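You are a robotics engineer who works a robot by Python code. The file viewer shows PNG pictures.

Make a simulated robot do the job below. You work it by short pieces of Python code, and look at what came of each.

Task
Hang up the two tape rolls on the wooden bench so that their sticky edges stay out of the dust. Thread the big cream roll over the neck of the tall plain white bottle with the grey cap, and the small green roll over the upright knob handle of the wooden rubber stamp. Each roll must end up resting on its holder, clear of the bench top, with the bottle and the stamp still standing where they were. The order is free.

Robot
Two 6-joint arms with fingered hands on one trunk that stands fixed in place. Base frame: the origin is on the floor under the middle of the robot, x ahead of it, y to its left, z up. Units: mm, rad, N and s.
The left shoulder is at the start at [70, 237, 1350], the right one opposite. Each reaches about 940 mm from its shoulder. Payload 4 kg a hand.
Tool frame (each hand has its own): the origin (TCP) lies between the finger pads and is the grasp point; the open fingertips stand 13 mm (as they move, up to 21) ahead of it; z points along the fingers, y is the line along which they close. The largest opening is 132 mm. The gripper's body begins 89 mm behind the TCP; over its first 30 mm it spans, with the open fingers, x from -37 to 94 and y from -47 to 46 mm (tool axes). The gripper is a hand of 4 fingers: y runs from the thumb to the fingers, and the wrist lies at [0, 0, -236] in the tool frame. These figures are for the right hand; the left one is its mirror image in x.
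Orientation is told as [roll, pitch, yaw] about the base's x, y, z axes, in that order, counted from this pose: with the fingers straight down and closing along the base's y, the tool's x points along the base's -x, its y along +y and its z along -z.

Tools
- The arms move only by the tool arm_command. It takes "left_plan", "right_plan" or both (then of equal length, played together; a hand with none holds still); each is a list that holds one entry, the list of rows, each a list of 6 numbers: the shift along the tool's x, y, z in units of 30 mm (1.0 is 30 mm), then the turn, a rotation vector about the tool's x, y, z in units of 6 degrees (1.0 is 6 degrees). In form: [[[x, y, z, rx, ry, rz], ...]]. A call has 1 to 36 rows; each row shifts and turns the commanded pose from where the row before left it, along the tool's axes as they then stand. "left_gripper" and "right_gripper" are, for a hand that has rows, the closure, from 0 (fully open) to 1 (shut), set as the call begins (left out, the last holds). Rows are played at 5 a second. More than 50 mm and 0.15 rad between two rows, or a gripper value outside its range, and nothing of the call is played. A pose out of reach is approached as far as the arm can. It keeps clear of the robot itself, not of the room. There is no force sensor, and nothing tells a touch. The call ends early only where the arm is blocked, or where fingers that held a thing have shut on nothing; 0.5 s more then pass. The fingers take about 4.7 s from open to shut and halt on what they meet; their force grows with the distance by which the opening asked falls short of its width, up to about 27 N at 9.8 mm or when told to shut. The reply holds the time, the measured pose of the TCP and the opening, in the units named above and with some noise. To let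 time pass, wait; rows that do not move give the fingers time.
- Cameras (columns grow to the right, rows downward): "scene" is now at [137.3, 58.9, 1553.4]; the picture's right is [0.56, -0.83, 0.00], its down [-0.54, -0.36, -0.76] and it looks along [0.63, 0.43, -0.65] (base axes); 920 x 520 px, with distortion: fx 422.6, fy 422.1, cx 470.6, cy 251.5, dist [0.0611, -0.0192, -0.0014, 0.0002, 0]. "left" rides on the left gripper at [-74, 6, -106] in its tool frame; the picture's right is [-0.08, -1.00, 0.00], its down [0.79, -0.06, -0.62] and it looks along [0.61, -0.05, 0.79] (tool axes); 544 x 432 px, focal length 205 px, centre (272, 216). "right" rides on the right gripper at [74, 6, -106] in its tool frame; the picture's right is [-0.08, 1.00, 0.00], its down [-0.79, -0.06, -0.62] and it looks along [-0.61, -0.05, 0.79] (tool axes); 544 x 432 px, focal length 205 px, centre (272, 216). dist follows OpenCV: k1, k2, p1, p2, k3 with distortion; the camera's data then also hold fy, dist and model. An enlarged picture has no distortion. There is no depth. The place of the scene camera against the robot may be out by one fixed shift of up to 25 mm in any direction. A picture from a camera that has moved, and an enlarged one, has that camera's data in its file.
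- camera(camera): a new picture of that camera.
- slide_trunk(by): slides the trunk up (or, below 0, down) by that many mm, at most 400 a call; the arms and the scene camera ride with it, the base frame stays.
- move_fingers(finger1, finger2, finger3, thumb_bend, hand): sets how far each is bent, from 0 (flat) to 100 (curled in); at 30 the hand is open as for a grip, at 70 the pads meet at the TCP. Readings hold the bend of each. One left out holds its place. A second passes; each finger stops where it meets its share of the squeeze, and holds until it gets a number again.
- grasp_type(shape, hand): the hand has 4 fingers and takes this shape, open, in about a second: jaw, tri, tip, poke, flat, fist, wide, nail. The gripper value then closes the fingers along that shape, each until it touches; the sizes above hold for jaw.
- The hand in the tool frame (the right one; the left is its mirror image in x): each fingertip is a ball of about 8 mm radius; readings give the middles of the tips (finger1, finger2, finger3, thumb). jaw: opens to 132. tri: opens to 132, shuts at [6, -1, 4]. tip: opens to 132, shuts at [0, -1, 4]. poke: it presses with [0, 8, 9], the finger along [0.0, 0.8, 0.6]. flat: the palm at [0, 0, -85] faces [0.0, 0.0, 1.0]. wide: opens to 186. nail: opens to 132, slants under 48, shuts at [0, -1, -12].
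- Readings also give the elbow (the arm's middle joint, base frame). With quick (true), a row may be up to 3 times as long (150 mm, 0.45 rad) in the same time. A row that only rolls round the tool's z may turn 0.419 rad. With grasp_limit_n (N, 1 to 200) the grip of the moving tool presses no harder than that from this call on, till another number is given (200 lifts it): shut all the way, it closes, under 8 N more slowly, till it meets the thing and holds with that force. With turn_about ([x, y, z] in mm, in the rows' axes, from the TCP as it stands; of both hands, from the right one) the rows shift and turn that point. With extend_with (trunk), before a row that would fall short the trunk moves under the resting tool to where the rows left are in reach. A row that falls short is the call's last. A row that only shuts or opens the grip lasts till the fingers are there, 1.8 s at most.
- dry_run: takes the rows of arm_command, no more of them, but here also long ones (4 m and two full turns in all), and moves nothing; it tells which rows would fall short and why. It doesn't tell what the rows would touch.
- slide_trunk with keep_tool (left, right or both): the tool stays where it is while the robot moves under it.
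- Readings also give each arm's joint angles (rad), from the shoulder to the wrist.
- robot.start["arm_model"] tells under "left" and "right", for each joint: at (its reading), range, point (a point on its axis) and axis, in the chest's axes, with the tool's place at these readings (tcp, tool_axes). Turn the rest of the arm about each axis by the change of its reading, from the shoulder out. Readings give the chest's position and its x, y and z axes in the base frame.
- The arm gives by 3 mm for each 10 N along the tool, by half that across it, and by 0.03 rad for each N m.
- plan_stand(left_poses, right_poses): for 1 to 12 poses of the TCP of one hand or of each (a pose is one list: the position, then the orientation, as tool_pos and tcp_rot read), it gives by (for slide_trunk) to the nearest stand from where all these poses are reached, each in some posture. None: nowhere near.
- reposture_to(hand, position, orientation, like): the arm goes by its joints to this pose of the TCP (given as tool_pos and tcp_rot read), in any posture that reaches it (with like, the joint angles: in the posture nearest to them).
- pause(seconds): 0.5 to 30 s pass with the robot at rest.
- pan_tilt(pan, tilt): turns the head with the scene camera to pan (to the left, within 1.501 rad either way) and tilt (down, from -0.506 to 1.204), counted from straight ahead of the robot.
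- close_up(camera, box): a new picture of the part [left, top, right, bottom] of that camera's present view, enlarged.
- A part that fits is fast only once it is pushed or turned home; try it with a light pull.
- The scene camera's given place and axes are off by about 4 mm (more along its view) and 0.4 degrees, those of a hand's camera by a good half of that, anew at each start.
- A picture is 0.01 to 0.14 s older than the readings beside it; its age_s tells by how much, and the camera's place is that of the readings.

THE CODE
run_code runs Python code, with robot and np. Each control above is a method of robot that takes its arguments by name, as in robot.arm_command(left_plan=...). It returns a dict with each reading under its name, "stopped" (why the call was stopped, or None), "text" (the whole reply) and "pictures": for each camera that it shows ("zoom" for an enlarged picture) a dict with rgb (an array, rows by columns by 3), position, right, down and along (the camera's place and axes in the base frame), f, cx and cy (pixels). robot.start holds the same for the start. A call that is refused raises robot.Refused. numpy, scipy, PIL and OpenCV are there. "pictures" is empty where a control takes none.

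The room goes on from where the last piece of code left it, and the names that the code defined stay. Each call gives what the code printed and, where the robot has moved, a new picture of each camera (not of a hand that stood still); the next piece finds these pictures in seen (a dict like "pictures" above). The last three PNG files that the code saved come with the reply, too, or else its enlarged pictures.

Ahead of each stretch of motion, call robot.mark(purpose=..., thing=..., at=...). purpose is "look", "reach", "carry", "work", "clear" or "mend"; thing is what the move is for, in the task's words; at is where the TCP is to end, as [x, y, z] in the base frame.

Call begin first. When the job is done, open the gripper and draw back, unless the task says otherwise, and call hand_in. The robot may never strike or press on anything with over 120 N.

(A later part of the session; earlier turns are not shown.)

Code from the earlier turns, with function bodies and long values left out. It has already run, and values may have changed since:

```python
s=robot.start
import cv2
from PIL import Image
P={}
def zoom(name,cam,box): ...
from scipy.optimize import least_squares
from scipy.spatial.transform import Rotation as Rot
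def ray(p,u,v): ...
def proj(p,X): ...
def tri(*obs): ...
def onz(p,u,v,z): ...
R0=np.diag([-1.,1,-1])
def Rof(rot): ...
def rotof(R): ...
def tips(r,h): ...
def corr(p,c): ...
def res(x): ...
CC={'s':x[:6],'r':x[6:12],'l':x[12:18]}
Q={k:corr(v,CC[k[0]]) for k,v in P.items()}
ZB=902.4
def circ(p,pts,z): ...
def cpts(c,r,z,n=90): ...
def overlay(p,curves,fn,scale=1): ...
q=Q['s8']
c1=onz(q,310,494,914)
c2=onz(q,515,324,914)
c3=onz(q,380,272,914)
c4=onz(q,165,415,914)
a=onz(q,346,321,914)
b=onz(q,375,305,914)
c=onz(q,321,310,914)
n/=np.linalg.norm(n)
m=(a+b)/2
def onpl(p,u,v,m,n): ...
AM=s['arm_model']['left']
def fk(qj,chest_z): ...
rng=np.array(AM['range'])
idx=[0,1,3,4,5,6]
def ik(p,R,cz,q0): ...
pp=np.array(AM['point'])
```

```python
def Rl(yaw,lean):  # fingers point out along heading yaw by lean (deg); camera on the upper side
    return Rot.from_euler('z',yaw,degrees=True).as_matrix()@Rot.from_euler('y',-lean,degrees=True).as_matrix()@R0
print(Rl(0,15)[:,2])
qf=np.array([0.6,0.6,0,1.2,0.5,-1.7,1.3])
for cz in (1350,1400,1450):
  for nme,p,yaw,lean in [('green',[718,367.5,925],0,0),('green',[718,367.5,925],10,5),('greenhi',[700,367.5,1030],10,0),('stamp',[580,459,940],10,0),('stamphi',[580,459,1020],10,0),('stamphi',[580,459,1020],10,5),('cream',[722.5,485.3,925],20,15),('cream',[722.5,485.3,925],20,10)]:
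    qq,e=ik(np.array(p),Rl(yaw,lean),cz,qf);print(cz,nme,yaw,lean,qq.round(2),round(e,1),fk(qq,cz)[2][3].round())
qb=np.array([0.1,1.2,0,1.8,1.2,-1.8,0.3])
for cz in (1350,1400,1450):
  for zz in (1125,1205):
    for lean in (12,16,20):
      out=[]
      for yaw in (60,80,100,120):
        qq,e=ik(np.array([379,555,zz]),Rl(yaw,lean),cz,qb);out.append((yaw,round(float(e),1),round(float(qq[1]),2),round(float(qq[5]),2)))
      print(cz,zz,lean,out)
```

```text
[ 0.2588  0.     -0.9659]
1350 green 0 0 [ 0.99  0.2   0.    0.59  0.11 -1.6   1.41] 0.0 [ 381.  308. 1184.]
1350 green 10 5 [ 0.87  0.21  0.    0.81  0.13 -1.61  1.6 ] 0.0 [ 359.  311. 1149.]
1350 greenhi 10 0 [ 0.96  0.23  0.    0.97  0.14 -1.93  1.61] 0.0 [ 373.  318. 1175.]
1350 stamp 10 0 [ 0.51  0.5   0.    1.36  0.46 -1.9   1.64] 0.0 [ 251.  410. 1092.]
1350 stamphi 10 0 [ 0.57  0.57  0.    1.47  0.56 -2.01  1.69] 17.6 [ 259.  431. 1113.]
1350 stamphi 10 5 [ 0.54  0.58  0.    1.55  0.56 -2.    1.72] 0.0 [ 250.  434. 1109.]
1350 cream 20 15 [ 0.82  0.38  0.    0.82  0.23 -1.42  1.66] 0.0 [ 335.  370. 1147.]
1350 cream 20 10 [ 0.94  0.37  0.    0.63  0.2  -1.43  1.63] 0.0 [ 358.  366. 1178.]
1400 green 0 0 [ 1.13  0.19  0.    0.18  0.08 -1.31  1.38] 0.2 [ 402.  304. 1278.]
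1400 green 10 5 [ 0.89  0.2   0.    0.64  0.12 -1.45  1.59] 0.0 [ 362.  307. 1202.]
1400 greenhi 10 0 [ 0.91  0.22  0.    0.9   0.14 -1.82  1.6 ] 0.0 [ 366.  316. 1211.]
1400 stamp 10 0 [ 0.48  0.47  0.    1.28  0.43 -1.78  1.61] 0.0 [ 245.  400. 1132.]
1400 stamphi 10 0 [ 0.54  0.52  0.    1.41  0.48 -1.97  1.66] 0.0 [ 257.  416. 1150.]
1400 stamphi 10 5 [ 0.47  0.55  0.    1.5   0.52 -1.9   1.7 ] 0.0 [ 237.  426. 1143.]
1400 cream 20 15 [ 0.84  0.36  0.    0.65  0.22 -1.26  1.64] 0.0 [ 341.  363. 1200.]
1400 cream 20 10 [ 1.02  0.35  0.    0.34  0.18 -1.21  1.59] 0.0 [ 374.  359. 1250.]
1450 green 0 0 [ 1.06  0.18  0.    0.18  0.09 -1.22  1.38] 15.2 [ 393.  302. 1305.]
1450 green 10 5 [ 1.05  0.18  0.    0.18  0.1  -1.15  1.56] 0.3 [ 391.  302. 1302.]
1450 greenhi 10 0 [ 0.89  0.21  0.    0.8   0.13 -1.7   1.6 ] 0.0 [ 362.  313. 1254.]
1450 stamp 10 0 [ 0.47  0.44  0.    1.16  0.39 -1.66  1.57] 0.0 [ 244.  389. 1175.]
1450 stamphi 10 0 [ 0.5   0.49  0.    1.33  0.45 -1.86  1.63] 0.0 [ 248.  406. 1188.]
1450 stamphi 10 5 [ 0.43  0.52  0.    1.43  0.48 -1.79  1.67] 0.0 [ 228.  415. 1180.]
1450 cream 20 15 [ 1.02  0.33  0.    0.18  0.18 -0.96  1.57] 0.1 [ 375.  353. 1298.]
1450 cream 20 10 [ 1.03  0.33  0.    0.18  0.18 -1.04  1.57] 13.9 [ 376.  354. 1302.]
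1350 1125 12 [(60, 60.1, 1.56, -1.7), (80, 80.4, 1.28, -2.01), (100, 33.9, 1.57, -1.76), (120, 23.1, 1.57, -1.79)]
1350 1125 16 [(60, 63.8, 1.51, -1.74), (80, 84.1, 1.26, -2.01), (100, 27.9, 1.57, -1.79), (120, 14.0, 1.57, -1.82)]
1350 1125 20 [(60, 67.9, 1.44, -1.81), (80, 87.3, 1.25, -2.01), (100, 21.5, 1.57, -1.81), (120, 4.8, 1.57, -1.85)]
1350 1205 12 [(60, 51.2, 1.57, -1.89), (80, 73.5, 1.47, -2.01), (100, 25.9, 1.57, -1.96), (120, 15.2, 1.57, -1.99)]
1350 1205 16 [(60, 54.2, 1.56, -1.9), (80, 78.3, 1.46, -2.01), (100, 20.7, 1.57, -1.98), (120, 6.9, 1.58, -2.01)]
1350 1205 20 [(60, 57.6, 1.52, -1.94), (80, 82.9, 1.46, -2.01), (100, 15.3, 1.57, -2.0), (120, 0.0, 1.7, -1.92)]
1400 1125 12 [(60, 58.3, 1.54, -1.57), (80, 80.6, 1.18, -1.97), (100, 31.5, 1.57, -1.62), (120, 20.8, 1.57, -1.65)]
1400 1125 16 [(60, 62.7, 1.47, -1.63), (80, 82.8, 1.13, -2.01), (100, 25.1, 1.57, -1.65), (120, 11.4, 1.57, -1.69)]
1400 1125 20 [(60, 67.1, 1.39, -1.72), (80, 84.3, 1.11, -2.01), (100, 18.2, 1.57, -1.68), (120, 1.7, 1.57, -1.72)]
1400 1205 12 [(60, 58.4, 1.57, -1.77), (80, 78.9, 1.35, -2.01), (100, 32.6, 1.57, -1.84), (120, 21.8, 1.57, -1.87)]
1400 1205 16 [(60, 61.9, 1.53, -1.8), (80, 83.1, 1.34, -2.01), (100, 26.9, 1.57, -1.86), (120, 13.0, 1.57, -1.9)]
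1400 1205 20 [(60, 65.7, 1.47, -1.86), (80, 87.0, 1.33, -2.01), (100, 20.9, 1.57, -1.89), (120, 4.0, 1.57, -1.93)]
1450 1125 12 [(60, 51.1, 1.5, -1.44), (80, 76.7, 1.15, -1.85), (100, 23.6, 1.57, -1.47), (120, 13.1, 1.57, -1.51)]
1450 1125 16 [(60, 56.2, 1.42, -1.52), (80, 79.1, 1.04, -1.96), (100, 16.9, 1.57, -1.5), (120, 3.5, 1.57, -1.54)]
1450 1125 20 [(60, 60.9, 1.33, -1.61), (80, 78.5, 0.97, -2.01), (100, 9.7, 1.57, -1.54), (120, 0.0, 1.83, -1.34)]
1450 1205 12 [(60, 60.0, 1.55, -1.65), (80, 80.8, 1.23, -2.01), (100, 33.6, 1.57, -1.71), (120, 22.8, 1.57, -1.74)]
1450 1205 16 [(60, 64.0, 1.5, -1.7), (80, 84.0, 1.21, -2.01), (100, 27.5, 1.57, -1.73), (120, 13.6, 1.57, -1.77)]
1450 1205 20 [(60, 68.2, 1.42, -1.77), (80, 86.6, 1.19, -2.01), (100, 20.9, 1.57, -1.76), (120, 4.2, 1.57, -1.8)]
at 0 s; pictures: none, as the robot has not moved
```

```python
q0=np.array(s['left_joint angles'])
def simj(qa,qb,cz,n=11):
    A=fk(qa,cz)[0];B=fk(qb,cz)[0];d=(B-A)/np.linalg.norm(B-A)
    for t in np.linspace(0,1,n):
        p,R,pts=fk(qa+(qb-qa)*t,cz);k=np.clip((p-A)@d,0,np.linalg.norm(B-A))
        print(round(t,2),p.round(),'dev',round(np.linalg.norm(p-A-k*d)),'z',R[:,2].round(2),'y',R[:,1].round(2),'elb',pts[3].round(),'wr',pts[5].round())
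for p,yaw in [([690,350,1040],0),([690,330,1080],0)]:
    qq,e=ik(np.array(p),Rl(yaw,0),1350,qf);print(qq.round(2),e);simj(q0,qq,1350)
qq,e=ik(np.array([600,450,1060]),Rl(10,8),1350,[0.5,0.5,0,1.4,-2.6,1.9,-1.5]);print(qq.round(2),e);simj(q0,qq,1350)
qu=np.array([0.3,2.1,0,1.6,2.1,-1.8,1.6])
for cz in (1150,1100,1060,1020):
  for zz in (1120,1215):
    out=[]
    for yaw,lean in((0,0),(20,7),(60,7),(100,7)):
        qq,e=ik(np.array([379,555,zz]),Rl(yaw,lean),cz,qu);out.append((yaw,lean,round(float(e),1),*[round(float(qq[i]),2) for i in(1,4,5,6)]))
    print(cz,zz,out)
```

```text
[ 0.92  0.21  0.    1.07  0.14 -2.    1.46] 4.913928764864615e-13
0.0 [ 279.  392. 1404.] dev 0 z [-0. -0. -1.] y [ 0.  1. -0.] elb [ -29.  516. 1555.] wr [ 279.  392. 1640.]
0.1 [ 378.  340. 1447.] dev 109 z [ 0.36 -0.44 -0.82] y [-0.14  0.85 -0.51] elb [  -0.  556. 1502.] wr [ 293.  444. 1641.]
0.2 [ 454.  326. 1541.] dev 228 z [ 0.6  -0.71 -0.37] y [-0.14  0.36 -0.92] elb [  36.  582. 1446.] wr [ 313.  495. 1628.]
0.3 [ 508.  377. 1643.] dev 331 z [ 0.7  -0.69  0.18] y [-0.09 -0.33 -0.94] elb [  79.  595. 1389.] wr [ 343.  540. 1601.]
0.4 [ 552.  485. 1700.] dev 413 z [ 0.72 -0.38  0.58] y [-0.07 -0.87 -0.49] elb [ 126.  592. 1334.] wr [ 381.  575. 1562.]
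0.5 [ 599.  614. 1677.] dev 474 z [0.72 0.09 0.69] y [-0.09 -0.97  0.22] elb [ 175.  575. 1284.] wr [ 429.  593. 1514.]
0.6 [ 656.  710. 1571.] dev 499 z [0.73 0.5  0.46] y [-0.11 -0.59  0.8 ] elb [ 224.  543. 1241.] wr [ 483.  591. 1461.]
0.7 [ 712.  730. 1408.] dev 464 z [0.72 0.69 0.01] y [-0.07  0.06  1.  ] elb [ 271.  499. 1207.] wr [ 541.  567. 1406.]
0.8 [ 747.  660. 1238.] dev 355 z [ 0.63  0.6  -0.49] y [0.01 0.63 0.78] elb [ 312.  444. 1182.] wr [ 599.  517. 1355.]
0.9 [ 741.  519. 1105.] dev 187 z [ 0.39  0.31 -0.87] y [0.05 0.93 0.36] elb [ 345.  380. 1168.] wr [ 650.  444. 1310.]
1.0 [ 690.  350. 1040.] dev 0 z [-0.  0. -1.] y [ 0.  1. -0.] elb [ 369.  311. 1164.] wr [ 690.  350. 1276.]
[ 1.01  0.17  0.    1.01  0.1  -2.01  1.47] 19.824973090852897
0.0 [ 279.  392. 1404.] dev 0 z [-0. -0. -1.] y [ 0.  1. -0.] elb [ -29.  516. 1555.] wr [ 279.  392. 1640.]
0.1 [ 379.  342. 1451.] dev 108 z [ 0.37 -0.44 -0.82] y [-0.13  0.85 -0.52] elb [  -1.  556. 1500.] wr [ 291.  446. 1644.]
0.2 [ 454.  331. 1550.] dev 230 z [ 0.61 -0.71 -0.35] y [-0.12  0.34 -0.93] elb [  36.  583. 1443.] wr [ 310.  500. 1632.]
0.3 [ 505.  386. 1655.] dev 337 z [ 0.7  -0.68  0.21] y [-0.06 -0.35 -0.94] elb [  80.  595. 1386.] wr [ 339.  547. 1606.]
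0.4 [ 546.  499. 1713.] dev 422 z [ 0.71 -0.35  0.61] y [-0.03 -0.88 -0.47] elb [ 130.  591. 1332.] wr [ 378.  582. 1568.]
0.5 [ 593.  629. 1689.] dev 484 z [0.7  0.12 0.71] y [-0.08 -0.97  0.24] elb [ 182.  573. 1284.] wr [ 428.  600. 1522.]
0.6 [ 653.  723. 1581.] dev 508 z [0.71 0.53 0.47] y [-0.12 -0.56  0.82] elb [ 234.  539. 1245.] wr [ 486.  597. 1470.]
0.7 [ 715.  736. 1420.] dev 471 z [0.71 0.71 0.01] y [-0.09  0.09  0.99] elb [ 284.  493. 1215.] wr [ 548.  569. 1419.]
0.8 [ 758.  656. 1254.] dev 359 z [ 0.63  0.6  -0.5 ] y [-0.02  0.65  0.76] elb [ 327.  435. 1195.] wr [ 610.  514. 1372.]
0.9 [ 757.  506. 1129.] dev 189 z [ 0.39  0.3  -0.87] y [0.03 0.94 0.34] elb [ 362.  370. 1186.] wr [ 664.  435. 1334.]
1.0 [ 707.  333. 1071.] dev 0 z [ 0.01 -0.   -1.  ] y [-0.  1. -0.] elb [ 385.  298. 1188.] wr [ 705.  333. 1307.]
[ 0.6   0.57  0.    1.57 -2.59  2.01 -1.41] 8.65405753163073
0.0 [ 279.  392. 1404.] dev 0 z [-0. -0. -1.] y [ 0.  1. -0.] elb [ -29.  516. 1555.] wr [ 279.  392. 1640.]
0.1 [ 318.  428. 1394.] dev 39 z [ 0.09  0.01 -1.  ] y [0.04 1.   0.01] elb [  -2.  550. 1514.] wr [ 296.  426. 1630.]
0.2 [ 358.  461. 1379.] dev 72 z [ 0.17  0.01 -0.99] y [0.05 1.   0.02] elb [  29.  575. 1468.] wr [ 318.  459. 1612.]
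0.3 [ 399.  489. 1357.] dev 99 z [ 0.24  0.01 -0.97] y [0.04 1.   0.02] elb [  61.  590. 1420.] wr [ 342.  487. 1587.]
0.4 [ 438.  512. 1329.] dev 119 z [ 0.29  0.01 -0.96] y [0.02 1.   0.01] elb [  94.  596. 1370.] wr [ 370.  510. 1555.]
0.5 [ 475.  528. 1293.] dev 128 z [ 0.32  0.01 -0.95] y [-0.01  1.    0.  ] elb [ 128.  591. 1320.] wr [ 401.  526. 1518.]
0.6 [ 510.  535. 1252.] dev 126 z [ 0.32  0.01 -0.95] y [-0.05  1.   -0.01] elb [ 161.  576. 1272.] wr [ 434.  533. 1475.]
0.7 [ 541.  532. 1205.] dev 113 z [ 0.31  0.01 -0.95] y [-0.09  1.   -0.02] elb [ 192.  552. 1227.] wr [ 467.  529. 1429.]
0.8 [ 567.  517. 1155.] dev 87 z [ 0.28  0.01 -0.96] y [-0.13  0.99 -0.02] elb [ 220.  519. 1185.] wr [ 501.  514. 1382.]
0.9 [ 587.  491. 1104.] dev 49 z [ 0.23  0.01 -0.97] y [-0.16  0.99 -0.02] elb [ 245.  478. 1149.] wr [ 534.  487. 1334.]
1.0 [ 601.  453. 1056.] dev 0 z [ 0.16  0.02 -0.99] y [-0.17  0.99 -0.01] elb [ 266.  431. 1119.] wr [ 564.  448. 1289.]
1150 1120 [(0, 0, 2.6, 1.71, 1.8, -2.01, 1.79), (20, 7, 19.1, 1.66, 1.72, -2.01, 2.17), (60, 7, 9.3, 1.69, 1.71, -2.01, 2.88), (100, 7, 99.2, 2.18, 2.15, -1.71, 3.0)]
1150 1215 [(0, 0, 0.0, 2.17, 2.17, -1.81, 1.58), (20, 7, 0.0, 2.08, 2.06, -1.79, 2.01), (60, 7, 0.0, 2.15, 2.06, -1.77, 2.69), (100, 7, 68.7, 2.33, 2.24, -1.81, 3.0)]
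1100 1120 [(0, 0, 0.0, 2.0, 2.03, -1.84, 1.68), (20, 7, 0.0, 1.82, 1.86, -1.93, 2.12), (60, 7, 0.0, 1.95, 1.9, -1.85, 2.8), (100, 7, 84.4, 2.25, 2.19, -1.77, 3.0)]
1100 1215 [(0, 0, 0.0, 2.31, 2.29, -1.83, 1.48), (20, 7, 0.0, 2.26, 2.21, -1.77, 1.89), (60, 7, 0.0, 2.31, 2.2, -1.77, 2.58), (100, 7, 49.2, 2.41, 2.29, -1.85, 3.0)]
1060 1120 [(0, 0, 0.0, 2.15, 2.16, -1.81, 1.59), (20, 7, 0.0, 2.06, 2.04, -1.8, 2.02), (60, 7, 0.0, 2.13, 2.05, -1.78, 2.7), (100, 7, 70.5, 2.32, 2.23, -1.8, 3.0)]
1060 1215 [(0, 0, 0.0, 2.41, 2.37, -1.88, 1.4), (20, 7, 0.0, 2.37, 2.3, -1.79, 1.8), (60, 7, 0.0, 2.41, 2.28, -1.8, 2.49), (100, 7, 32.4, 2.47, 2.32, -1.89, 3.0)]
1020 1120 [(0, 0, 0.0, 2.27, 2.26, -1.82, 1.51), (20, 7, 0.0, 2.21, 2.17, -1.77, 1.92), (60, 7, 0.0, 2.26, 2.16, -1.76, 2.61), (100, 7, 55.3, 2.39, 2.27, -1.84, 3.0)]
1020 1215 [(0, 0, 0.0, 2.49, 2.43, -1.94, 1.31), (20, 7, 0.0, 2.46, 2.38, -1.84, 1.72), (60, 7, 0.0, 2.49, 2.35, -1.85, 2.41), (100, 7, 14.5, 2.53, 2.36, -1.93, 3.0)]
at 0 s; pictures: none, as the robot has not moved
```

```python
qd=np.array([0.8,0.35,0,1.0,-2.7,1.7,-0.2])
def ikf(p,R,cz,q0):
    def f(x):
        qq=np.zeros(7);qq[idx]=x;a,b,_=fk(qq,cz)
        return np.r_[a-p,300*Rot.from_matrix(b@R.T).as_rotvec()]
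    r=least_squares(f,np.array(q0)[idx]);qq=np.zeros(7);qq[idx]=r.x
    return qq,np.linalg.norm(r.fun)
for cz in (1350,1300):
  for nme,p,opts in [('green',[718,367.5,925],[(100,0),(100,6),(100,8),(100,10),(100,-8),(70,8),(70,10),(50,10)]),('greenhi',[700,367.5,1030],[(100,8),(70,8),(70,10)]),('stamp',[580,459,940],[(100,8),(70,8),(40,8)]),('stamphi',[580,459,1020],[(100,8),(70,8),(40,8),(20,8)]),('cream',[722.5,485.3,925],[(20,8),(40,8),(60,8),(40,5),(30,6)]),('creamhi',[680,460,1030],[(20,8),(40,8),(60,8)])]:
    for yaw,lean in opts:
      qq,e=ikf(np.array(p),Rl(yaw,lean),cz,qd);print(cz,nme,yaw,lean,qq.round(2),round(e,1),fk(qq,cz)[2][3].round())
```

```text
1350 green 100 0 [ 0.99  0.2   0.    0.6  -3.03  1.6   0.01] 0.0 [ 381.  308. 1184.]
1350 green 100 6 [ 0.99  0.16  0.    0.59 -3.16  1.6   0.04] 0.0 [ 384.  295. 1184.]
1350 green 100 8 [ 1.    0.15  0.    0.59 -3.2   1.6   0.05] 0.0 [ 385.  290. 1184.]
1350 green 100 10 [ 1.    0.14  0.    0.58 -3.24  1.59  0.06] 0.0 [ 386.  286. 1185.]
1350 green 100 -8 [ 1.    0.25  0.    0.56 -2.87  1.58 -0.03] 0.0 [ 379.  325. 1188.]
1350 green 70 8 [ 0.9   0.16  0.    0.77 -3.17  1.61 -0.47] 0.0 [ 366.  294. 1155.]
1350 green 70 10 [ 0.88  0.15  0.    0.8  -3.2   1.61 -0.47] 0.0 [ 363.  290. 1149.]
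1350 green 50 10 [ 0.83  0.17  0.    0.89 -3.15  1.6  -0.81] 0.0 [ 352.  297. 1135.]
1350 greenhi 100 8 [ 0.96  0.17  0.    0.97 -3.19  1.94  0.02] 0.0 [ 377.  298. 1173.]
1350 greenhi 70 8 [ 0.9   0.18  0.    1.08 -3.15  1.92 -0.49] 0.0 [ 365.  302. 1155.]
1350 greenhi 70 10 [ 0.89  0.17  0.    1.1  -3.19  1.91 -0.5 ] 0.0 [ 363.  298. 1151.]
1350 stamp 100 8 [ 0.51  0.44  0.    1.39 -2.89  1.93  0.04] 0.0 [ 257.  388. 1083.]
1350 stamp 70 8 [ 0.46  0.46  0.    1.46 -2.83  1.88 -0.44] 0.0 [ 241.  398. 1078.]
1350 stamp 40 8 [ 0.42  0.51  0.    1.51 -2.73  1.83 -0.93] 0.0 [ 227.  412. 1078.]
1350 stamphi 100 8 [ 0.61  0.47  0.    1.49 -2.86  2.11  0.05] 0.0 [ 278.  400. 1106.]
1350 stamphi 70 8 [ 0.56  0.5   0.    1.56 -2.79  2.06 -0.43] 0.0 [ 263.  410. 1101.]
1350 stamphi 40 8 [ 0.52  0.55  0.    1.6  -2.68  2.   -0.9 ] 0.0 [ 248.  426. 1101.]
1350 stamphi 20 8 [ 0.5   0.59  0.    1.6  -2.6   1.97 -1.23] 0.0 [ 241.  436. 1104.]
1350 cream 20 8 [ 1.    0.36  0.    0.53 -2.95  1.42 -1.53] 0.0 [ 369.  364. 1195.]
1350 cream 40 8 [ 1.02  0.34  0.    0.49 -3.02  1.41 -1.17] 0.0 [ 374.  358. 1200.]
1350 cream 60 8 [ 1.09  0.32  0.    0.37 -3.09  1.38 -0.81] 0.0 [ 386.  352. 1221.]
1350 cream 40 5 [ 1.19  0.34  0.    0.18 -3.05  1.3  -1.21] 1.6 [ 395.  357. 1253.]
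1350 cream 30 6 [ 1.1   0.35  0.    0.35 -3.    1.37 -1.37] 0.0 [ 384.  360. 1224.]
1350 creamhi 20 8 [ 0.83  0.41  0.    1.14 -2.86  1.86 -1.41] 0.0 [ 333.  381. 1151.]
1350 creamhi 40 8 [ 0.84  0.39  0.    1.13 -2.93  1.87 -1.08] 0.0 [ 337.  373. 1152.]
1350 creamhi 60 8 [ 0.86  0.37  0.    1.09 -3.    1.89 -0.74] 0.0 [ 345.  365. 1157.]
1300 green 100 0 [ 0.99  0.21  0.    0.74 -3.03  1.74  0.02] 0.0 [ 381.  311. 1135.]
1300 green 100 6 [ 1.    0.17  0.    0.74 -3.15  1.74  0.03] 0.0 [ 383.  297. 1134.]
1300 green 100 8 [ 1.    0.16  0.    0.73 -3.2   1.74  0.03] 0.0 [ 384.  293. 1134.]
1300 green 100 10 [ 1.    0.14  0.    0.73 -3.24  1.74  0.04] 0.0 [ 385.  288. 1135.]
1300 green 100 -8 [ 0.99  0.26  0.    0.72 -2.86  1.73 -0.  ] 0.0 [ 377.  329. 1138.]
1300 green 70 8 [ 0.92  0.17  0.    0.88 -3.16  1.74 -0.48] 0.0 [ 370.  297. 1110.]
1300 green 70 10 [ 0.9   0.16  0.    0.91 -3.2   1.74 -0.48] 0.0 [ 367.  293. 1105.]
1300 green 50 10 [ 0.86  0.17  0.    0.99 -3.15  1.73 -0.82] 0.0 [ 357.  299. 1092.]
1300 greenhi 100 8 [ 1.02  0.17  0.    1.   -3.2   2.03  0.  ] 0.0 [ 387.  299. 1142.]
1300 greenhi 70 8 [ 0.96  0.19  0.    1.11 -3.16  2.01 -0.51] 0.0 [ 377.  303. 1125.]
1300 greenhi 70 10 [ 0.95  0.17  0.    1.13 -3.2   2.01 -0.51] 0.0 [ 375.  299. 1121.]
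1300 stamp 100 8 [ 0.57  0.46  0.    1.46 -2.87  2.05  0.05] 0.0 [ 269.  396. 1046.]
1300 stamp 70 8 [ 0.52  0.49  0.    1.53 -2.8   2.   -0.43] 0.0 [ 253.  406. 1041.]
1300 stamp 40 8 [ 0.48  0.54  0.    1.57 -2.7   1.94 -0.91] 0.0 [ 239.  421. 1042.]
1300 stamphi 100 8 [ 0.68  0.48  0.    1.52 -2.85  2.22  0.04] 0.0 [ 295.  404. 1074.]
1300 stamphi 70 8 [ 0.64  0.52  0.    1.58 -2.78  2.17 -0.43] 0.0 [ 280.  415. 1069.]
1300 stamphi 40 8 [ 0.6   0.57  0.    1.63 -2.66  2.11 -0.9 ] 0.0 [ 266.  431. 1069.]
1300 stamphi 20 8 [ 0.58  0.61  0.    1.63 -2.57  2.07 -1.21] 0.0 [ 258.  442. 1072.]
1300 cream 20 8 [ 0.99  0.38  0.    0.69 -2.94  1.57 -1.51] 0.0 [ 365.  369. 1143.]
1300 cream 40 8 [ 1.    0.36  0.    0.67 -3.01  1.57 -1.16] 0.0 [ 370.  363. 1147.]
1300 cream 60 8 [ 1.05  0.34  0.    0.59 -3.07  1.56 -0.81] 0.0 [ 378.  357. 1158.]
1300 cream 40 5 [ 1.09  0.36  0.    0.51 -3.01  1.55 -1.18] 0.0 [ 382.  363. 1172.]
1300 cream 30 6 [ 1.05  0.37  0.    0.59 -2.98  1.56 -1.35] 0.0 [ 375.  365. 1160.]
1300 creamhi 20 8 [ 0.89  0.42  0.    1.17 -2.87  1.95 -1.42] 0.0 [ 345.  383. 1120.]
1300 creamhi 40 8 [ 0.91  0.4   0.    1.16 -2.94  1.97 -1.08] 0.0 [ 350.  375. 1121.]
1300 creamhi 60 8 [ 0.93  0.37  0.    1.12 -3.01  1.98 -0.76] 0.0 [ 356.  368. 1126.]
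at 0 s; pictures: none, as the robot has not moved
```

```python
BOT=np.array([378.5,554.])
botpts=np.vstack([cpts(BOT,23.5,z,24) for z in (1163,1150,1138)]+[cpts(BOT,43.5,z,24) for z in (1105,1080,1050,1020,990,960)])
levpts=np.linspace([795,762,1013],[795,474,1258],30)
def segd(a,b,Pn):
    d=b-a;t=np.clip((Pn-a)@d/(d@d),0,1);return np.linalg.norm(Pn-a-t[:,None]*d,axis=1).min()
def clear(qq,cz):
    p,R,pts=fk(qq,cz)
    return dict(up=round(segd(pts[1],pts[3],botpts)),fore=round(min(segd(pts[3],pts[5],botpts),segd(pts[4],pts[5],botpts))),hand=round(segd(pts[5],p,botpts)),lev=round(segd(pts[5],p,levpts)-15))
def simj(qa,qb,cz,n=11):
    A=fk(qa,cz)[0];B=fk(qb,cz)[0];d=(B-A)/np.linalg.norm(B-A)
    for t in np.linspace(0,1,n):
        qq=qa+(qb-qa)*t;p,R,pts=fk(qq,cz);k=np.clip((p-A)@d,0,np.linalg.norm(B-A))
        print(round(t,2),p.round(),'dev',round(np.linalg.norm(p-A-k*d)),'z',R[:,2].round(2),'elb',pts[3].round(),clear(qq,cz))
qd=np.array([0.8,0.35,0,1.0,-2.7,1.7,-2.5])
for nme,p,yaw,lean in [('green',[718,367.5,927],-60,10),('green',[718,367.5,927],-65,10),('green',[718,367.5,927],-65,9.5),('green',[718,367.5,970],-65,10),('pre',[695,385,1040],-55,13),('pre',[690,385,1050],-50,15),('mid',[650,410,1010],-35,10),('stamphi',[580,459,1010],0,10),('stamphi',[580,459,1010],30,10),('stamp',[580,459,942],0,10),('stamp',[580,459,942],30,10),('stamp',[580,459,942],50,10),('cream',[722.5,485.3,925],-20,10),('cream',[722.5,485.3,925],-15,10)]:
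    qq,e=ikf(np.array(p),Rl(yaw,lean),1350,qd);print(nme,yaw,lean,qq.round(3),round(e,1),clear(qq,1350))
qq,e=ikf(np.array([695,385,1040]),Rl(-55,13),1350,qd);simj(q0,qq,1350,21)
```

```text
green -60 10 [ 0.909  0.264  0.     0.728 -2.814  1.596 -2.806] 0.0 {'up': 189, 'fore': 177, 'hand': 314, 'lev': 140}
green -65 10 [ 0.928  0.264  0.     0.692 -2.814  1.595 -2.9  ] 0.0 {'up': 191, 'fore': 179, 'hand': 316, 'lev': 138}
green -65 9.5 [ 0.931  0.261  0.     0.689 -2.825  1.597 -2.899] 0.0 {'up': 192, 'fore': 180, 'hand': 318, 'lev': 138}
green -65 10 [ 0.936  0.274  0.     0.801 -2.807  1.709 -2.87 ] 0.0 {'up': 189, 'fore': 182, 'hand': 322, 'lev': 115}
pre -55 13 [ 0.871  0.361  0.     1.099 -2.673  1.888 -2.629] 0.0 {'up': 159, 'fore': 154, 'hand': 296, 'lev': 122}
pre -50 15 [ 0.837  0.385  0.     1.179 -2.619  1.893 -2.513] 0.0 {'up': 151, 'fore': 144, 'hand': 289, 'lev': 133}
mid -35 10 [ 0.685  0.429  0.     1.325 -2.652  1.896 -2.248] 0.0 {'up': 142, 'fore': 110, 'hand': 244, 'lev': 169}
stamphi 0 10 [ 0.455  0.632  0.     1.612 -2.502  1.885 -1.545] 0.0 {'up': 142, 'fore': 63, 'hand': 162, 'lev': 239}
stamphi 30 10 [ 0.471  0.574  0.     1.626 -2.65   1.938 -1.055] 0.0 {'up': 146, 'fore': 74, 'hand': 170, 'lev': 237}
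stamp 0 10 [ 0.377  0.583  0.     1.533 -2.562  1.742 -1.592] 0.0 {'up': 164, 'fore': 56, 'hand': 152, 'lev': 251}
stamp 30 10 [ 0.39   0.531  0.     1.547 -2.703  1.788 -1.085] 0.0 {'up': 168, 'fore': 74, 'hand': 164, 'lev': 250}
stamp 50 10 [ 0.417  0.491  0.     1.529 -2.795  1.832 -0.762] 0.0 {'up': 169, 'fore': 87, 'hand': 174, 'lev': 244}
cream -20 10 [ 1.013  0.398  0.     0.48  -2.821  1.398 -2.283] 0.0 {'up': 160, 'fore': 133, 'hand': 272, 'lev': 111}
cream -15 10 [ 0.992  0.396  0.     0.52  -2.829  1.406 -2.183] 0.0 {'up': 159, 'fore': 131, 'hand': 272, 'lev': 113}
0.0 [ 279.  392. 1404.] dev 0 z [-0. -0. -1.] elb [ -29.  516. 1555.] {'up': 456, 'fore': 496, 'hand': 293, 'lev': 528}
0.05 [ 304.  413. 1407.] dev 29 z [ 0.08 -0.01 -1.  ] elb [ -17.  536. 1531.] {'up': 451, 'fore': 483, 'hand': 279, 'lev': 502}
0.1 [ 329.  435. 1408.] dev 56 z [ 0.15 -0.03 -0.99] elb [  -2.  553. 1506.] {'up': 441, 'fore': 465, 'hand': 267, 'lev': 477}
0.15 [ 353.  456. 1408.] dev 83 z [ 0.22 -0.04 -0.97] elb [  13.  568. 1481.] {'up': 428, 'fore': 444, 'hand': 257, 'lev': 452}
0.2 [ 378.  477. 1404.] dev 108 z [ 0.28 -0.06 -0.96] elb [  31.  579. 1454.] {'up': 411, 'fore': 419, 'hand': 247, 'lev': 427}
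0.25 [ 402.  497. 1398.] dev 131 z [ 0.33 -0.07 -0.94] elb [  49.  588. 1428.] {'up': 391, 'fore': 393, 'hand': 238, 'lev': 403}
0.3 [ 427.  516. 1389.] dev 152 z [ 0.38 -0.08 -0.92] elb [  69.  593. 1402.] {'up': 367, 'fore': 364, 'hand': 229, 'lev': 378}
0.35 [ 451.  533. 1377.] dev 170 z [ 0.41 -0.1  -0.91] elb [  90.  596. 1375.] {'up': 340, 'fore': 334, 'hand': 220, 'lev': 354}
0.4 [ 475.  548. 1361.] dev 185 z [ 0.44 -0.11 -0.89] elb [ 111.  595. 1350.] {'up': 309, 'fore': 302, 'hand': 211, 'lev': 329}
0.45 [ 499.  559. 1342.] dev 196 z [ 0.45 -0.11 -0.88] elb [ 133.  590. 1325.] {'up': 277, 'fore': 270, 'hand': 204, 'lev': 304}
0.5 [ 523.  567. 1320.] dev 203 z [ 0.46 -0.12 -0.88] elb [ 156.  583. 1301.] {'up': 244, 'fore': 237, 'hand': 198, 'lev': 278}
0.55 [ 546.  571. 1295.] dev 205 z [ 0.46 -0.13 -0.88] elb [ 178.  573. 1279.] {'up': 212, 'fore': 204, 'hand': 196, 'lev': 250}
0.6 [ 569.  570. 1267.] dev 203 z [ 0.45 -0.14 -0.88] elb [ 201.  559. 1258.] {'up': 181, 'fore': 172, 'hand': 198, 'lev': 221}
0.65 [ 591.  565. 1238.] dev 195 z [ 0.44 -0.15 -0.89] elb [ 223.  543. 1238.] {'up': 153, 'fore': 141, 'hand': 203, 'lev': 194}
0.7 [ 612.  554. 1208.] dev 182 z [ 0.41 -0.16 -0.9 ] elb [ 244.  524. 1221.] {'up': 128, 'fore': 112, 'hand': 210, 'lev': 168}
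0.75 [ 632.  538. 1178.] dev 163 z [ 0.38 -0.17 -0.91] elb [ 265.  503. 1205.] {'up': 110, 'fore': 89, 'hand': 217, 'lev': 150}
0.8 [ 649.  516. 1147.] dev 139 z [ 0.34 -0.18 -0.92] elb [ 284.  479. 1191.] {'up': 101, 'fore': 71, 'hand': 227, 'lev': 142}
0.85 [ 665.  490. 1118.] dev 111 z [ 0.29 -0.19 -0.94] elb [ 302.  453. 1180.] {'up': 105, 'fore': 69, 'hand': 240, 'lev': 140}
0.9 [ 678.  459. 1089.] dev 78 z [ 0.24 -0.19 -0.95] elb [ 319.  425. 1171.] {'up': 119, 'fore': 88, 'hand': 254, 'lev': 136}
0.95 [ 688.  424. 1063.] dev 41 z [ 0.19 -0.19 -0.96] elb [ 334.  395. 1163.] {'up': 135, 'fore': 120, 'hand': 273, 'lev': 128}
1.0 [ 695.  385. 1040.] dev 0 z [ 0.13 -0.18 -0.97] elb [ 347.  364. 1158.] {'up': 159, 'fore': 154, 'hand': 296, 'lev': 122}
at 0 s; pictures: none, as the robot has not moved
```

```python
robot.mark(purpose='look',thing='forearm thickness, to keep clear of the white bottle',at=s['left_tool_pos'])
r=robot.pan_tilt(pan=0.05,tilt=0.3);print(r['text'])
P['sa']=r['pictures']['scene'];print({a:b for a,b in P['sa'].items() if a!='rgb'})
pr=np.array(s['arm_model']['right']['point'])+[0.3,0.7,1349.7]
qa=corr(P['sa'],np.r_[CC['s'][:3],0,0,0])
overlay(qa,[np.linspace(pr[3],pr[4],10),np.linspace(pr[4],pr[5],20),np.linspace(pr[2],pr[3],20),np.linspace(pr[5],s['right_tool_pos'],20),tips(s,'right')],'a.png',1.5)
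```

```text
t: 1.4
left_tool_pos: [279.1, 392.3, 1403.5]
left_tcp_rot: [0.0, 0.0, 0.002]
left_finger_gap: 131.8
left_shape: jaw
left_bend: [30.0, 30.0, 30.0, 30.0]
left_fingertips: [[-22.9, 74.4, 5.1], [-0.1, 74.1, 4.9], [23.4, 74.2, 4.9], [0.8, -76.0, 4.4]]
left_joint angles: [0.588, 2.251, 0.0, 2.145, -0.717, 1.754, -1.127]
left_elbow: [-30.5, 514.6, 1554.4]
right_tool_pos: [665.9, 19.2, 1382.6]
right_tcp_rot: [0.0, 0.001, 0.001]
right_finger_gap: 131.7
right_shape: jaw
right_bend: [30.0, 30.0, 30.0, 30.0]
right_fingertips: [[23.0, 74.2, 5.0], [0.5, 74.4, 5.6], [-23.6, 74.5, 4.9], [0.0, -75.1, 4.2]]
right_joint angles: [1.95, -0.374, 0.0, 0.089, 0.15, -2.011, -1.157]
right_elbow: [369.2, -105.4, 1503.3]
trunk travel left (down, up): [-832.0, 108.0]
chest position: [0.4, 0.7, 1349.7]
chest axes: [[1.0, -0.0001, -0.0003], [0.0001, 1.0, -0.0001], [0.0003, 0.0001, 1.0]]
head pan, tilt: [0.052, 0.3]
Traceback (most recent call last):
  File "code13", line 3, in <module>
    P['sa']=r['pictures']['scene'];print({a:b for a,b in P['sa'].items() if a!='rgb'})
            ~~~~~~~~~~~~~^^^^^^^^^
KeyError: 'scene'
at 1 s; pictures: scene
```

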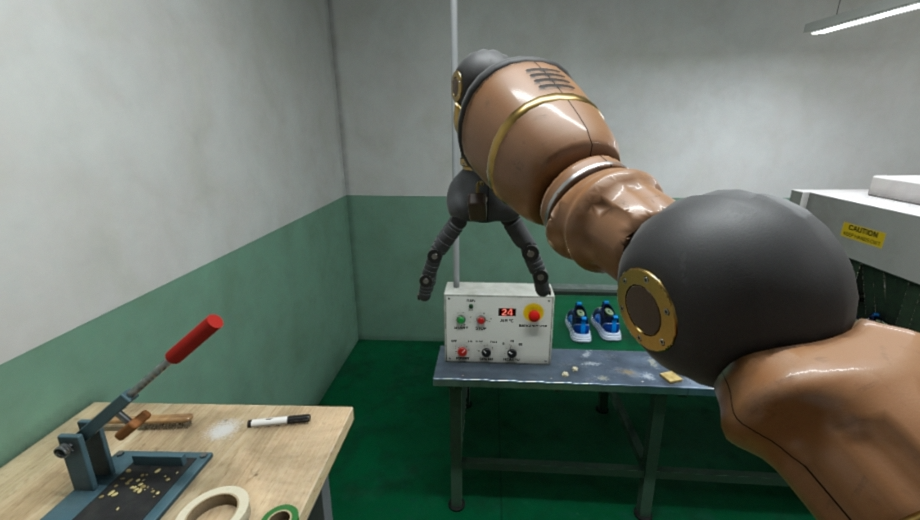

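```python
P['sa']=seen['scene'];print({a:b for a,b in P['sa'].items() if a!='rgb'})
pr=np.array(s['arm_model']['right']['point'])+[0.3,0.7,1349.7]
qa=corr(P['sa'],np.r_[CC['s'][:3],0,0,0])
overlay(qa,[np.linspace(pr[3],pr[4],10),np.linspace(pr[4],pr[5],11),np.linspace(pr[2],pr[3],20),np.linspace(pr[5],s['right_tool_pos'],20),tips(s,'right'),levpts],'a.png',1.5)
def rayseg(p,u,v,a,b):
    o,d=ray(p,u,v);ts=np.linspace(-0.6,1.1,171);X=a+(b-a)*ts[:,None]
    D=np.linalg.norm(np.cross(X-o,d),axis=1);i=D.argmin();return round(D[i],1),round(ts[i],2)
for uv in [(470,165),(590,90),(500,203),(612,130),(545,225),(625,165),(555,255),(660,185),(610,277),(455,80),(500,50)]:print(uv,rayseg(qa,*uv,pr[4],pr[5]))
for uv in [(740,190),(858,290),(690,378),(620,280)]:
    o,d=ray(qa,*uv);print('elbow',np.linalg.norm(np.cross(pr[3]-o,d)))
print(np.linalg.norm(pr[5]-pr[4]))
```

```text
{'position': array([ 168.8,    6.4, 1599.1]), 'right': array([ 0.0519, -0.9987,  0.0001]), 'down': array([-0.2959, -0.0155, -0.9551]), 'along': array([ 0.9538,  0.0495, -0.2963]), 'f': 422.6, 'cx': 470.6, 'cy': 251.5, 'fy': 422.1, 'dist': array([ 0.0611, -0.0192, -0.0014,  0.0002,  0.    ]), 'model': 'radial', 'age_s': 0.034}
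(470, 165) (np.float64(60.3), np.float64(0.56))
(590, 90) (np.float64(62.0), np.float64(0.39))
(500, 203) (np.float64(55.4), np.float64(0.27))
(612, 130) (np.float64(49.9), np.float64(0.18))
(545, 225) (np.float64(35.0), np.float64(0.07))
(625, 165) (np.float64(37.8), np.float64(0.05))
(555, 255) (np.float64(41.8), np.float64(-0.06))
(660, 185) (np.float64(43.1), np.float64(-0.1))
(610, 277) (np.float64(20.3), np.float64(-0.23))
(455, 80) (np.float64(28.6), np.float64(1.1))
(500, 50) (np.float64(37.7), np.float64(1.1))
elbow 50.51329347316523
elbow 51.33412711554834
elbow 48.00443685351107
elbow 47.092013000399454
232.25212593214295
at 1 s; pictures: a.png
```

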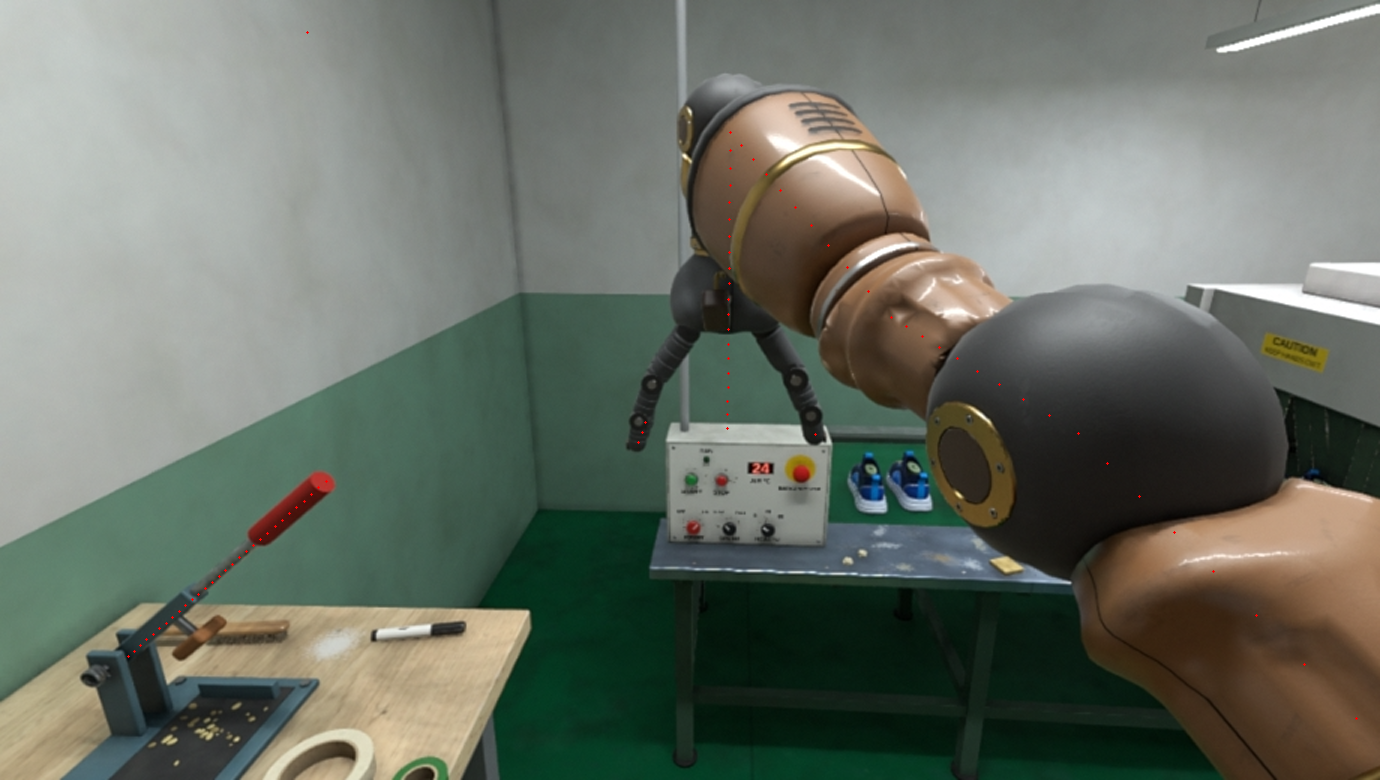

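```python
botpts=np.vstack([cpts(BOT,23.5,z,36) for z in (1163,1150,1138)]+[cpts(BOT,33,1122,36)]+[cpts(BOT,43.5,z,36) for z in (1105,1090,1075,1060,1040,1020,990,960)])
def spheres(qq,cz):
    p,R,pts=fk(qq,cz);S=[]
    for t in np.linspace(0,0.85,12):S.append((*(pts[1]+(pts[3]-pts[1])*t),68))
    S.append((*pts[3],52))
    for t in np.linspace(-0.4,1,29):
        S.append((*(pts[4]+(pts[5]-pts[4])*t),np.interp(t,[-0.4,0.05,0.18,0.35,0.7,1],[44,44,52,62,62,42])))
    for t in np.linspace(0,0.55,6):S.append((*(pts[5]+(p-pts[5])*t),48))
    S.append((*(p+R@[-74,6,-106]),25))
    return np.array(S)
def clear(qq,cz):
    S=spheres(qq,cz)
    f=lambda Pn:(np.linalg.norm(S[:,None,:3]-Pn[None],axis=2)-S[:,3:]).min()
    return dict(bot=round(f(botpts)),lev=round(f(levpts)-15))
for cz in (1350,1400,1450):
  for zz in (942,1010):
    out=[]
    for yaw in (-20,0,30,50,60):
        qq,e=ikf(np.array([580,459,zz]),Rl(yaw,10),cz,qd);out.append((yaw,round(float(qq[4]),2),round(float(qq[5]),2),clear(qq,cz)['bot']))
    print(cz,zz,out)
for cz in (1350,1380,1400):
  for nme,p,yaw,lean in [('green',[718,367.5,927],-60,10),('cream',[722.5,485.3,925],-20,10),('cream',[722.5,485.3,925],-12,13)]:
    qq,e=ikf(np.array(p),Rl(yaw,lean),cz,qd);print(cz,nme,yaw,lean,qq.round(3),round(e,1),clear(qq,cz))
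def pathj(qa,qb,cz,n=41):
    A=fk(qa,cz)[0];B=fk(qb,cz)[0];d=(B-A)/np.linalg.norm(B-A);o=[]
    for t in np.linspace(0,1,n):
        qq=qa+(qb-qa)*t;p,R,pts=fk(qq,cz);k=np.clip((p-A)@d,0,np.linalg.norm(B-A));c=clear(qq,cz)
        o.append((np.linalg.norm(p-A-k*d),c['bot'],c['lev']))
    o=np.array(o);return dict(dev=round(o[:,0].max()),bot=o[:,1].min(),lev=o[:,2].min())
for cz in (1350,1400):
  for p,yaw,lean in [([695,385,1040],-55,13),([690,370,1080],-50,15),([660,370,1080],-40,15),([660,370,1100],-30,20),([640,350,1050],-40,12),([700,370,1120],-30,20),([700,370,1150],-25,25)]:
    qq,e=ikf(np.array(p),Rl(yaw,lean),cz,qd);print(cz,p,yaw,lean,qq.round(2),pathj(q0,qq,cz))
```

```text
1350 942 [(-20, -2.49, 1.74, -11), (0, -2.56, 1.74, -2), (30, -2.7, 1.79, 16), (50, -2.79, 1.83, 30), (60, -2.84, 1.86, 36)]
1350 1010 [(-20, -2.42, 1.88, 0), (0, -2.5, 1.89, 10), (30, -2.65, 1.94, 27), (50, -2.75, 1.99, 38), (60, -2.8, 2.01, 43)]
1400 942 [(-20, -2.53, 1.63, 1), (0, -2.61, 1.63, 9), (30, -2.74, 1.67, 25), (50, -2.83, 1.71, 37), (60, -2.87, 1.74, 43)]
1400 1010 [(-20, -2.47, 1.77, 7), (0, -2.55, 1.78, 16), (30, -2.69, 1.83, 35), (50, -2.78, 1.87, 49), (60, -2.82, 1.9, 55)]
1450 942 [(-20, -2.58, 1.52, 16), (0, -2.65, 1.52, 24), (30, -2.79, 1.55, 38), (50, -2.87, 1.59, 49), (60, -2.91, 1.61, 54)]
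1450 1010 [(-20, -2.52, 1.67, 19), (0, -2.59, 1.67, 27), (30, -2.73, 1.71, 44), (50, -2.82, 1.76, 56), (60, -2.86, 1.78, 62)]
1350 green -60 10 [ 0.909  0.264  0.     0.728 -2.814  1.596 -2.806] 0.0 {'bot': 126, 'lev': 92}
1350 cream -20 10 [ 1.013  0.398  0.     0.48  -2.821  1.398 -2.283] 0.0 {'bot': 86, 'lev': 63}
1350 cream -12 13 [ 0.907  0.412  0.     0.66  -2.777  1.413 -2.109] 0.0 {'bot': 67, 'lev': 77}
1380 green -60 10 [ 0.919  0.256  0.     0.624 -2.821  1.505 -2.832] 0.0 {'bot': 136, 'lev': 92}
1380 cream -20 10 [ 1.129  0.383  0.     0.178 -2.852  1.21  -2.344] 0.7 {'bot': 109, 'lev': 64}
1380 cream -12 13 [ 0.93   0.398  0.     0.534 -2.785  1.313 -2.141] 0.0 {'bot': 84, 'lev': 77}
1400 green -60 10 [ 0.939  0.25   0.     0.527 -2.826  1.431 -2.854] 0.0 {'bot': 146, 'lev': 92}
1400 cream -20 10 [ 1.099  0.379  0.     0.178 -2.841  1.171 -2.346] 6.1 {'bot': 111, 'lev': 70}
1400 cream -12 13 [ 0.972  0.388  0.     0.401 -2.795  1.223 -2.173] 0.0 {'bot': 93, 'lev': 77}
1350 [695, 385, 1040] -55 13 [ 0.87  0.36  0.    1.1  -2.67  1.89 -2.63] {'dev': 205, 'bot': np.float64(8.0), 'lev': np.float64(65.0)}
1350 [690, 370, 1080] -50 15 [ 0.87  0.36  0.    1.22 -2.63  1.96 -2.48] {'dev': 185, 'bot': np.float64(14.0), 'lev': np.float64(73.0)}
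1350 [660, 370, 1080] -40 15 [ 0.76  0.4   0.    1.42 -2.59  2.   -2.24] {'dev': 157, 'bot': np.float64(14.0), 'lev': np.float64(98.0)}
1350 [660, 370, 1100] -30 20 [ 0.72  0.44  0.    1.53 -2.52  1.95 -2.02] {'dev': 137, 'bot': np.float64(17.0), 'lev': np.float64(102.0)}
1350 [640, 350, 1050] -40 12 [ 0.68  0.35  0.    1.5  -2.65  2.02 -2.22] {'dev': 157, 'bot': np.float64(15.0), 'lev': np.float64(117.0)}
1350 [700, 370, 1120] -30 20 [ 0.86  0.38  0.    1.35 -2.62  1.93 -2.09] {'dev': 165, 'bot': np.float64(18.0), 'lev': np.float64(67.0)}
1350 [700, 370, 1150] -25 25 [ 0.85  0.42  0.    1.44 -2.56  1.91 -1.96] {'dev': 147, 'bot': np.float64(20.0), 'lev': np.float64(81.0)}
1400 [695, 385, 1040] -55 13 [ 0.82  0.35  0.    1.04 -2.68  1.79 -2.66] {'dev': 219, 'bot': np.float64(36.0), 'lev': np.float64(56.0)}
1400 [690, 370, 1080] -50 15 [ 0.8   0.36  0.    1.19 -2.64  1.86 -2.5 ] {'dev': 194, 'bot': np.float64(40.0), 'lev': np.float64(68.0)}
1400 [660, 370, 1080] -40 15 [ 0.69  0.39  0.    1.39 -2.6   1.9  -2.27] {'dev': 165, 'bot': np.float64(37.0), 'lev': np.float64(93.0)}
1400 [660, 370, 1100] -30 20 [ 0.64  0.43  0.    1.51 -2.54  1.85 -2.05] {'dev': 144, 'bot': np.float64(40.0), 'lev': np.float64(99.0)}
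1400 [640, 350, 1050] -40 12 [ 0.61  0.34  0.    1.46 -2.67  1.92 -2.25] {'dev': 166, 'bot': np.float64(37.0), 'lev': np.float64(110.0)}
1400 [700, 370, 1120] -30 20 [ 0.78  0.38  0.    1.33 -2.62  1.84 -2.11] {'dev': 170, 'bot': np.float64(42.0), 'lev': np.float64(66.0)}
1400 [700, 370, 1150] -25 25 [ 0.76  0.41  0.    1.44 -2.56  1.81 -1.98] {'dev': 150, 'bot': np.float64(44.0), 'lev': np.float64(81.0)}
at 1 s; pictures: none, as the robot has not moved
```

```python
robot.mark(purpose='reach',thing='small green roll',at=[718,367.5,927])
r=robot.pan_tilt(pan=0.593,tilt=0.703)
r=robot.slide_trunk(by=50);print(r['chest position'],r['left_tool_pos'],r['left_joint angles'],r['stopped'])
cz=r['chest position'][2]
pA=np.array([670,370,1080.]);RA=Rl(-42,15)
qA,e=ikf(pA,RA,cz,qd);chk=pathj(np.array(r['left_joint angles']),qA,cz);print(qA,chk)
if chk['bot']>=33 and chk['dev']<190:
    r=robot.reposture_to(hand='left',position=pA.tolist(),orientation=rotof(RA).tolist(),like=qA.tolist());print(r['text'])
    print(rotof(RA))
```

```text
[1.0, 0.8, 1399.1] [279.4, 391.6, 1452.7] [0.586, 2.251, 0.0, 2.145, -0.717, 1.752, -1.127] None
[ 0.7209  0.3802  0.      1.3368 -2.6155  1.8873 -2.3208] {'dev': 173, 'bot': np.float64(37.0), 'lev': np.float64(84.0)}
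t: 9.5
left_tool_pos: [670.3, 370.6, 1078.5]
left_tcp_rot: [0.003, -0.26, -0.732]
left_finger_gap: 131.9
left_shape: jaw
left_bend: [30.0, 30.0, 30.0, 30.0]
left_fingertips: [[-22.9, 74.4, 5.1], [-0.1, 74.1, 4.9], [23.4, 74.2, 4.9], [0.8, -76.0, 4.4]]
left_joint angles: [0.721, 0.379, 0.0, 1.337, -2.62, 1.883, -2.323]
left_elbow: [310.9, 369.6, 1169.3]
right_tool_pos: [666.2, 18.8, 1432.4]
right_tcp_rot: [0.0, 0.001, 0.001]
right_finger_gap: 131.7
right_shape: jaw
right_bend: [30.0, 30.0, 30.0, 30.0]
right_fingertips: [[23.0, 74.2, 5.0], [0.5, 74.4, 5.6], [-23.6, 74.5, 4.9], [0.0, -75.1, 4.2]]
right_joint angles: [1.946, -0.374, 0.0, 0.093, 0.148, -2.012, -1.157]
right_elbow: [367.7, -105.8, 1548.5]
trunk travel left (down, up): [-882.0, 58.0]
chest position: [0.5, -0.4, 1400.3]
chest axes: [[1.0, -0.0001, -0.0004], [0.0001, 1.0, 0.0], [0.0004, 0.0, 1.0]]
head pan, tilt: [0.593, 0.702]
[ 0.     -0.2618 -0.733 ]
at 10 s; pictures: scene, right, left
```

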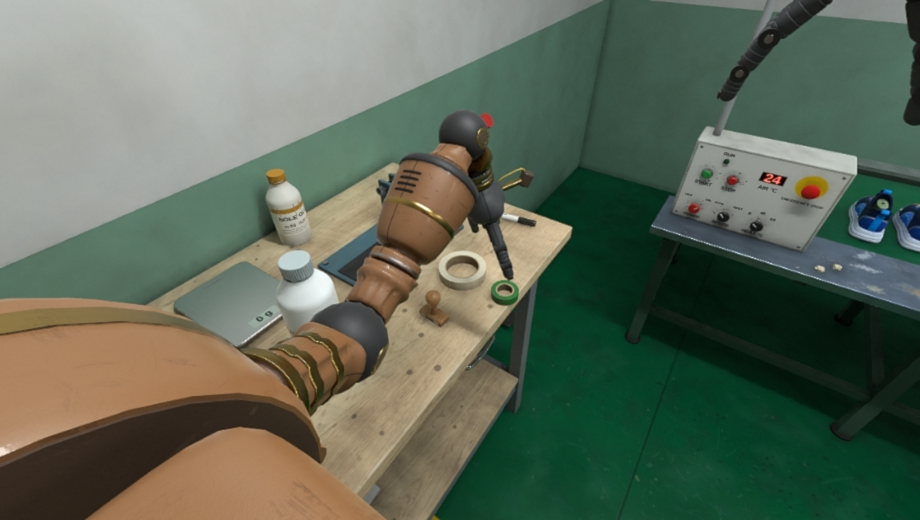

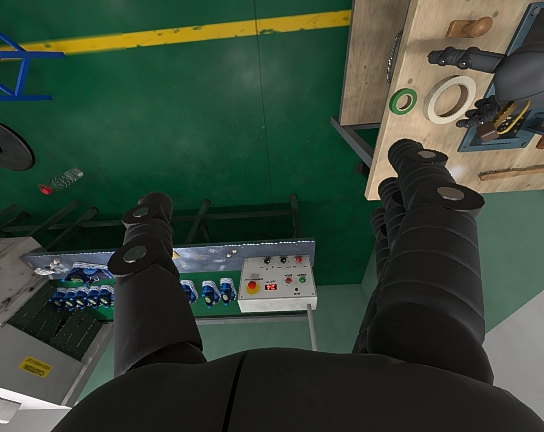

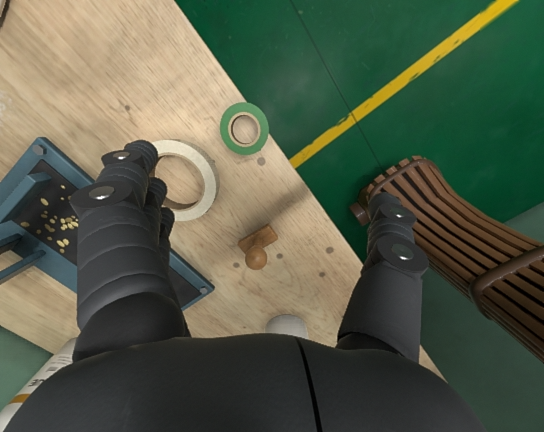

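```python
rA=r
P['lA']=seen['left'];P['sA']=seen['scene'];P['rA']=seen['right']
zoom('lA1','left',[195,90,295,172])
zoom('lA2','left',[212,210,312,290])
zoom('lA3','left',[115,130,235,226])
```

```text
lA1 {'position': array([ 706.9,  344.3, 1199.4]), 'right': array([-0.611 , -0.7915,  0.0168]), 'down': array([-0.7235,  0.5668,  0.394 ]), 'along': array([-0.3214,  0.2286, -0.919 ]), 'f': 1080.7, 'cx': 414.2, 'cy': 663.8, 'age_s': 0.053, 'rgb': (432, 544, 3)}
lA2 {'position': array([ 706.9,  344.3, 1199.4]), 'right': array([-0.611 , -0.7915,  0.0168]), 'down': array([-0.7235,  0.5668,  0.394 ]), 'along': array([-0.3214,  0.2286, -0.919 ]), 'f': 1107.7, 'cx': 326.0, 'cy': 32.4, 'age_s': 0.053, 'rgb': (432, 544, 3)}
lA3 {'position': array([ 706.9,  344.3, 1199.4]), 'right': array([-0.611 , -0.7915,  0.0168]), 'down': array([-0.7235,  0.5668,  0.394 ]), 'along': array([-0.3214,  0.2286, -0.919 ]), 'f': 923.1, 'cx': 708.5, 'cy': 387.0, 'age_s': 0.053, 'rgb': (432, 544, 3)}
at 10 s; pictures: 025_zoom.png, 026_zoom.png, 027_zoom.png
```

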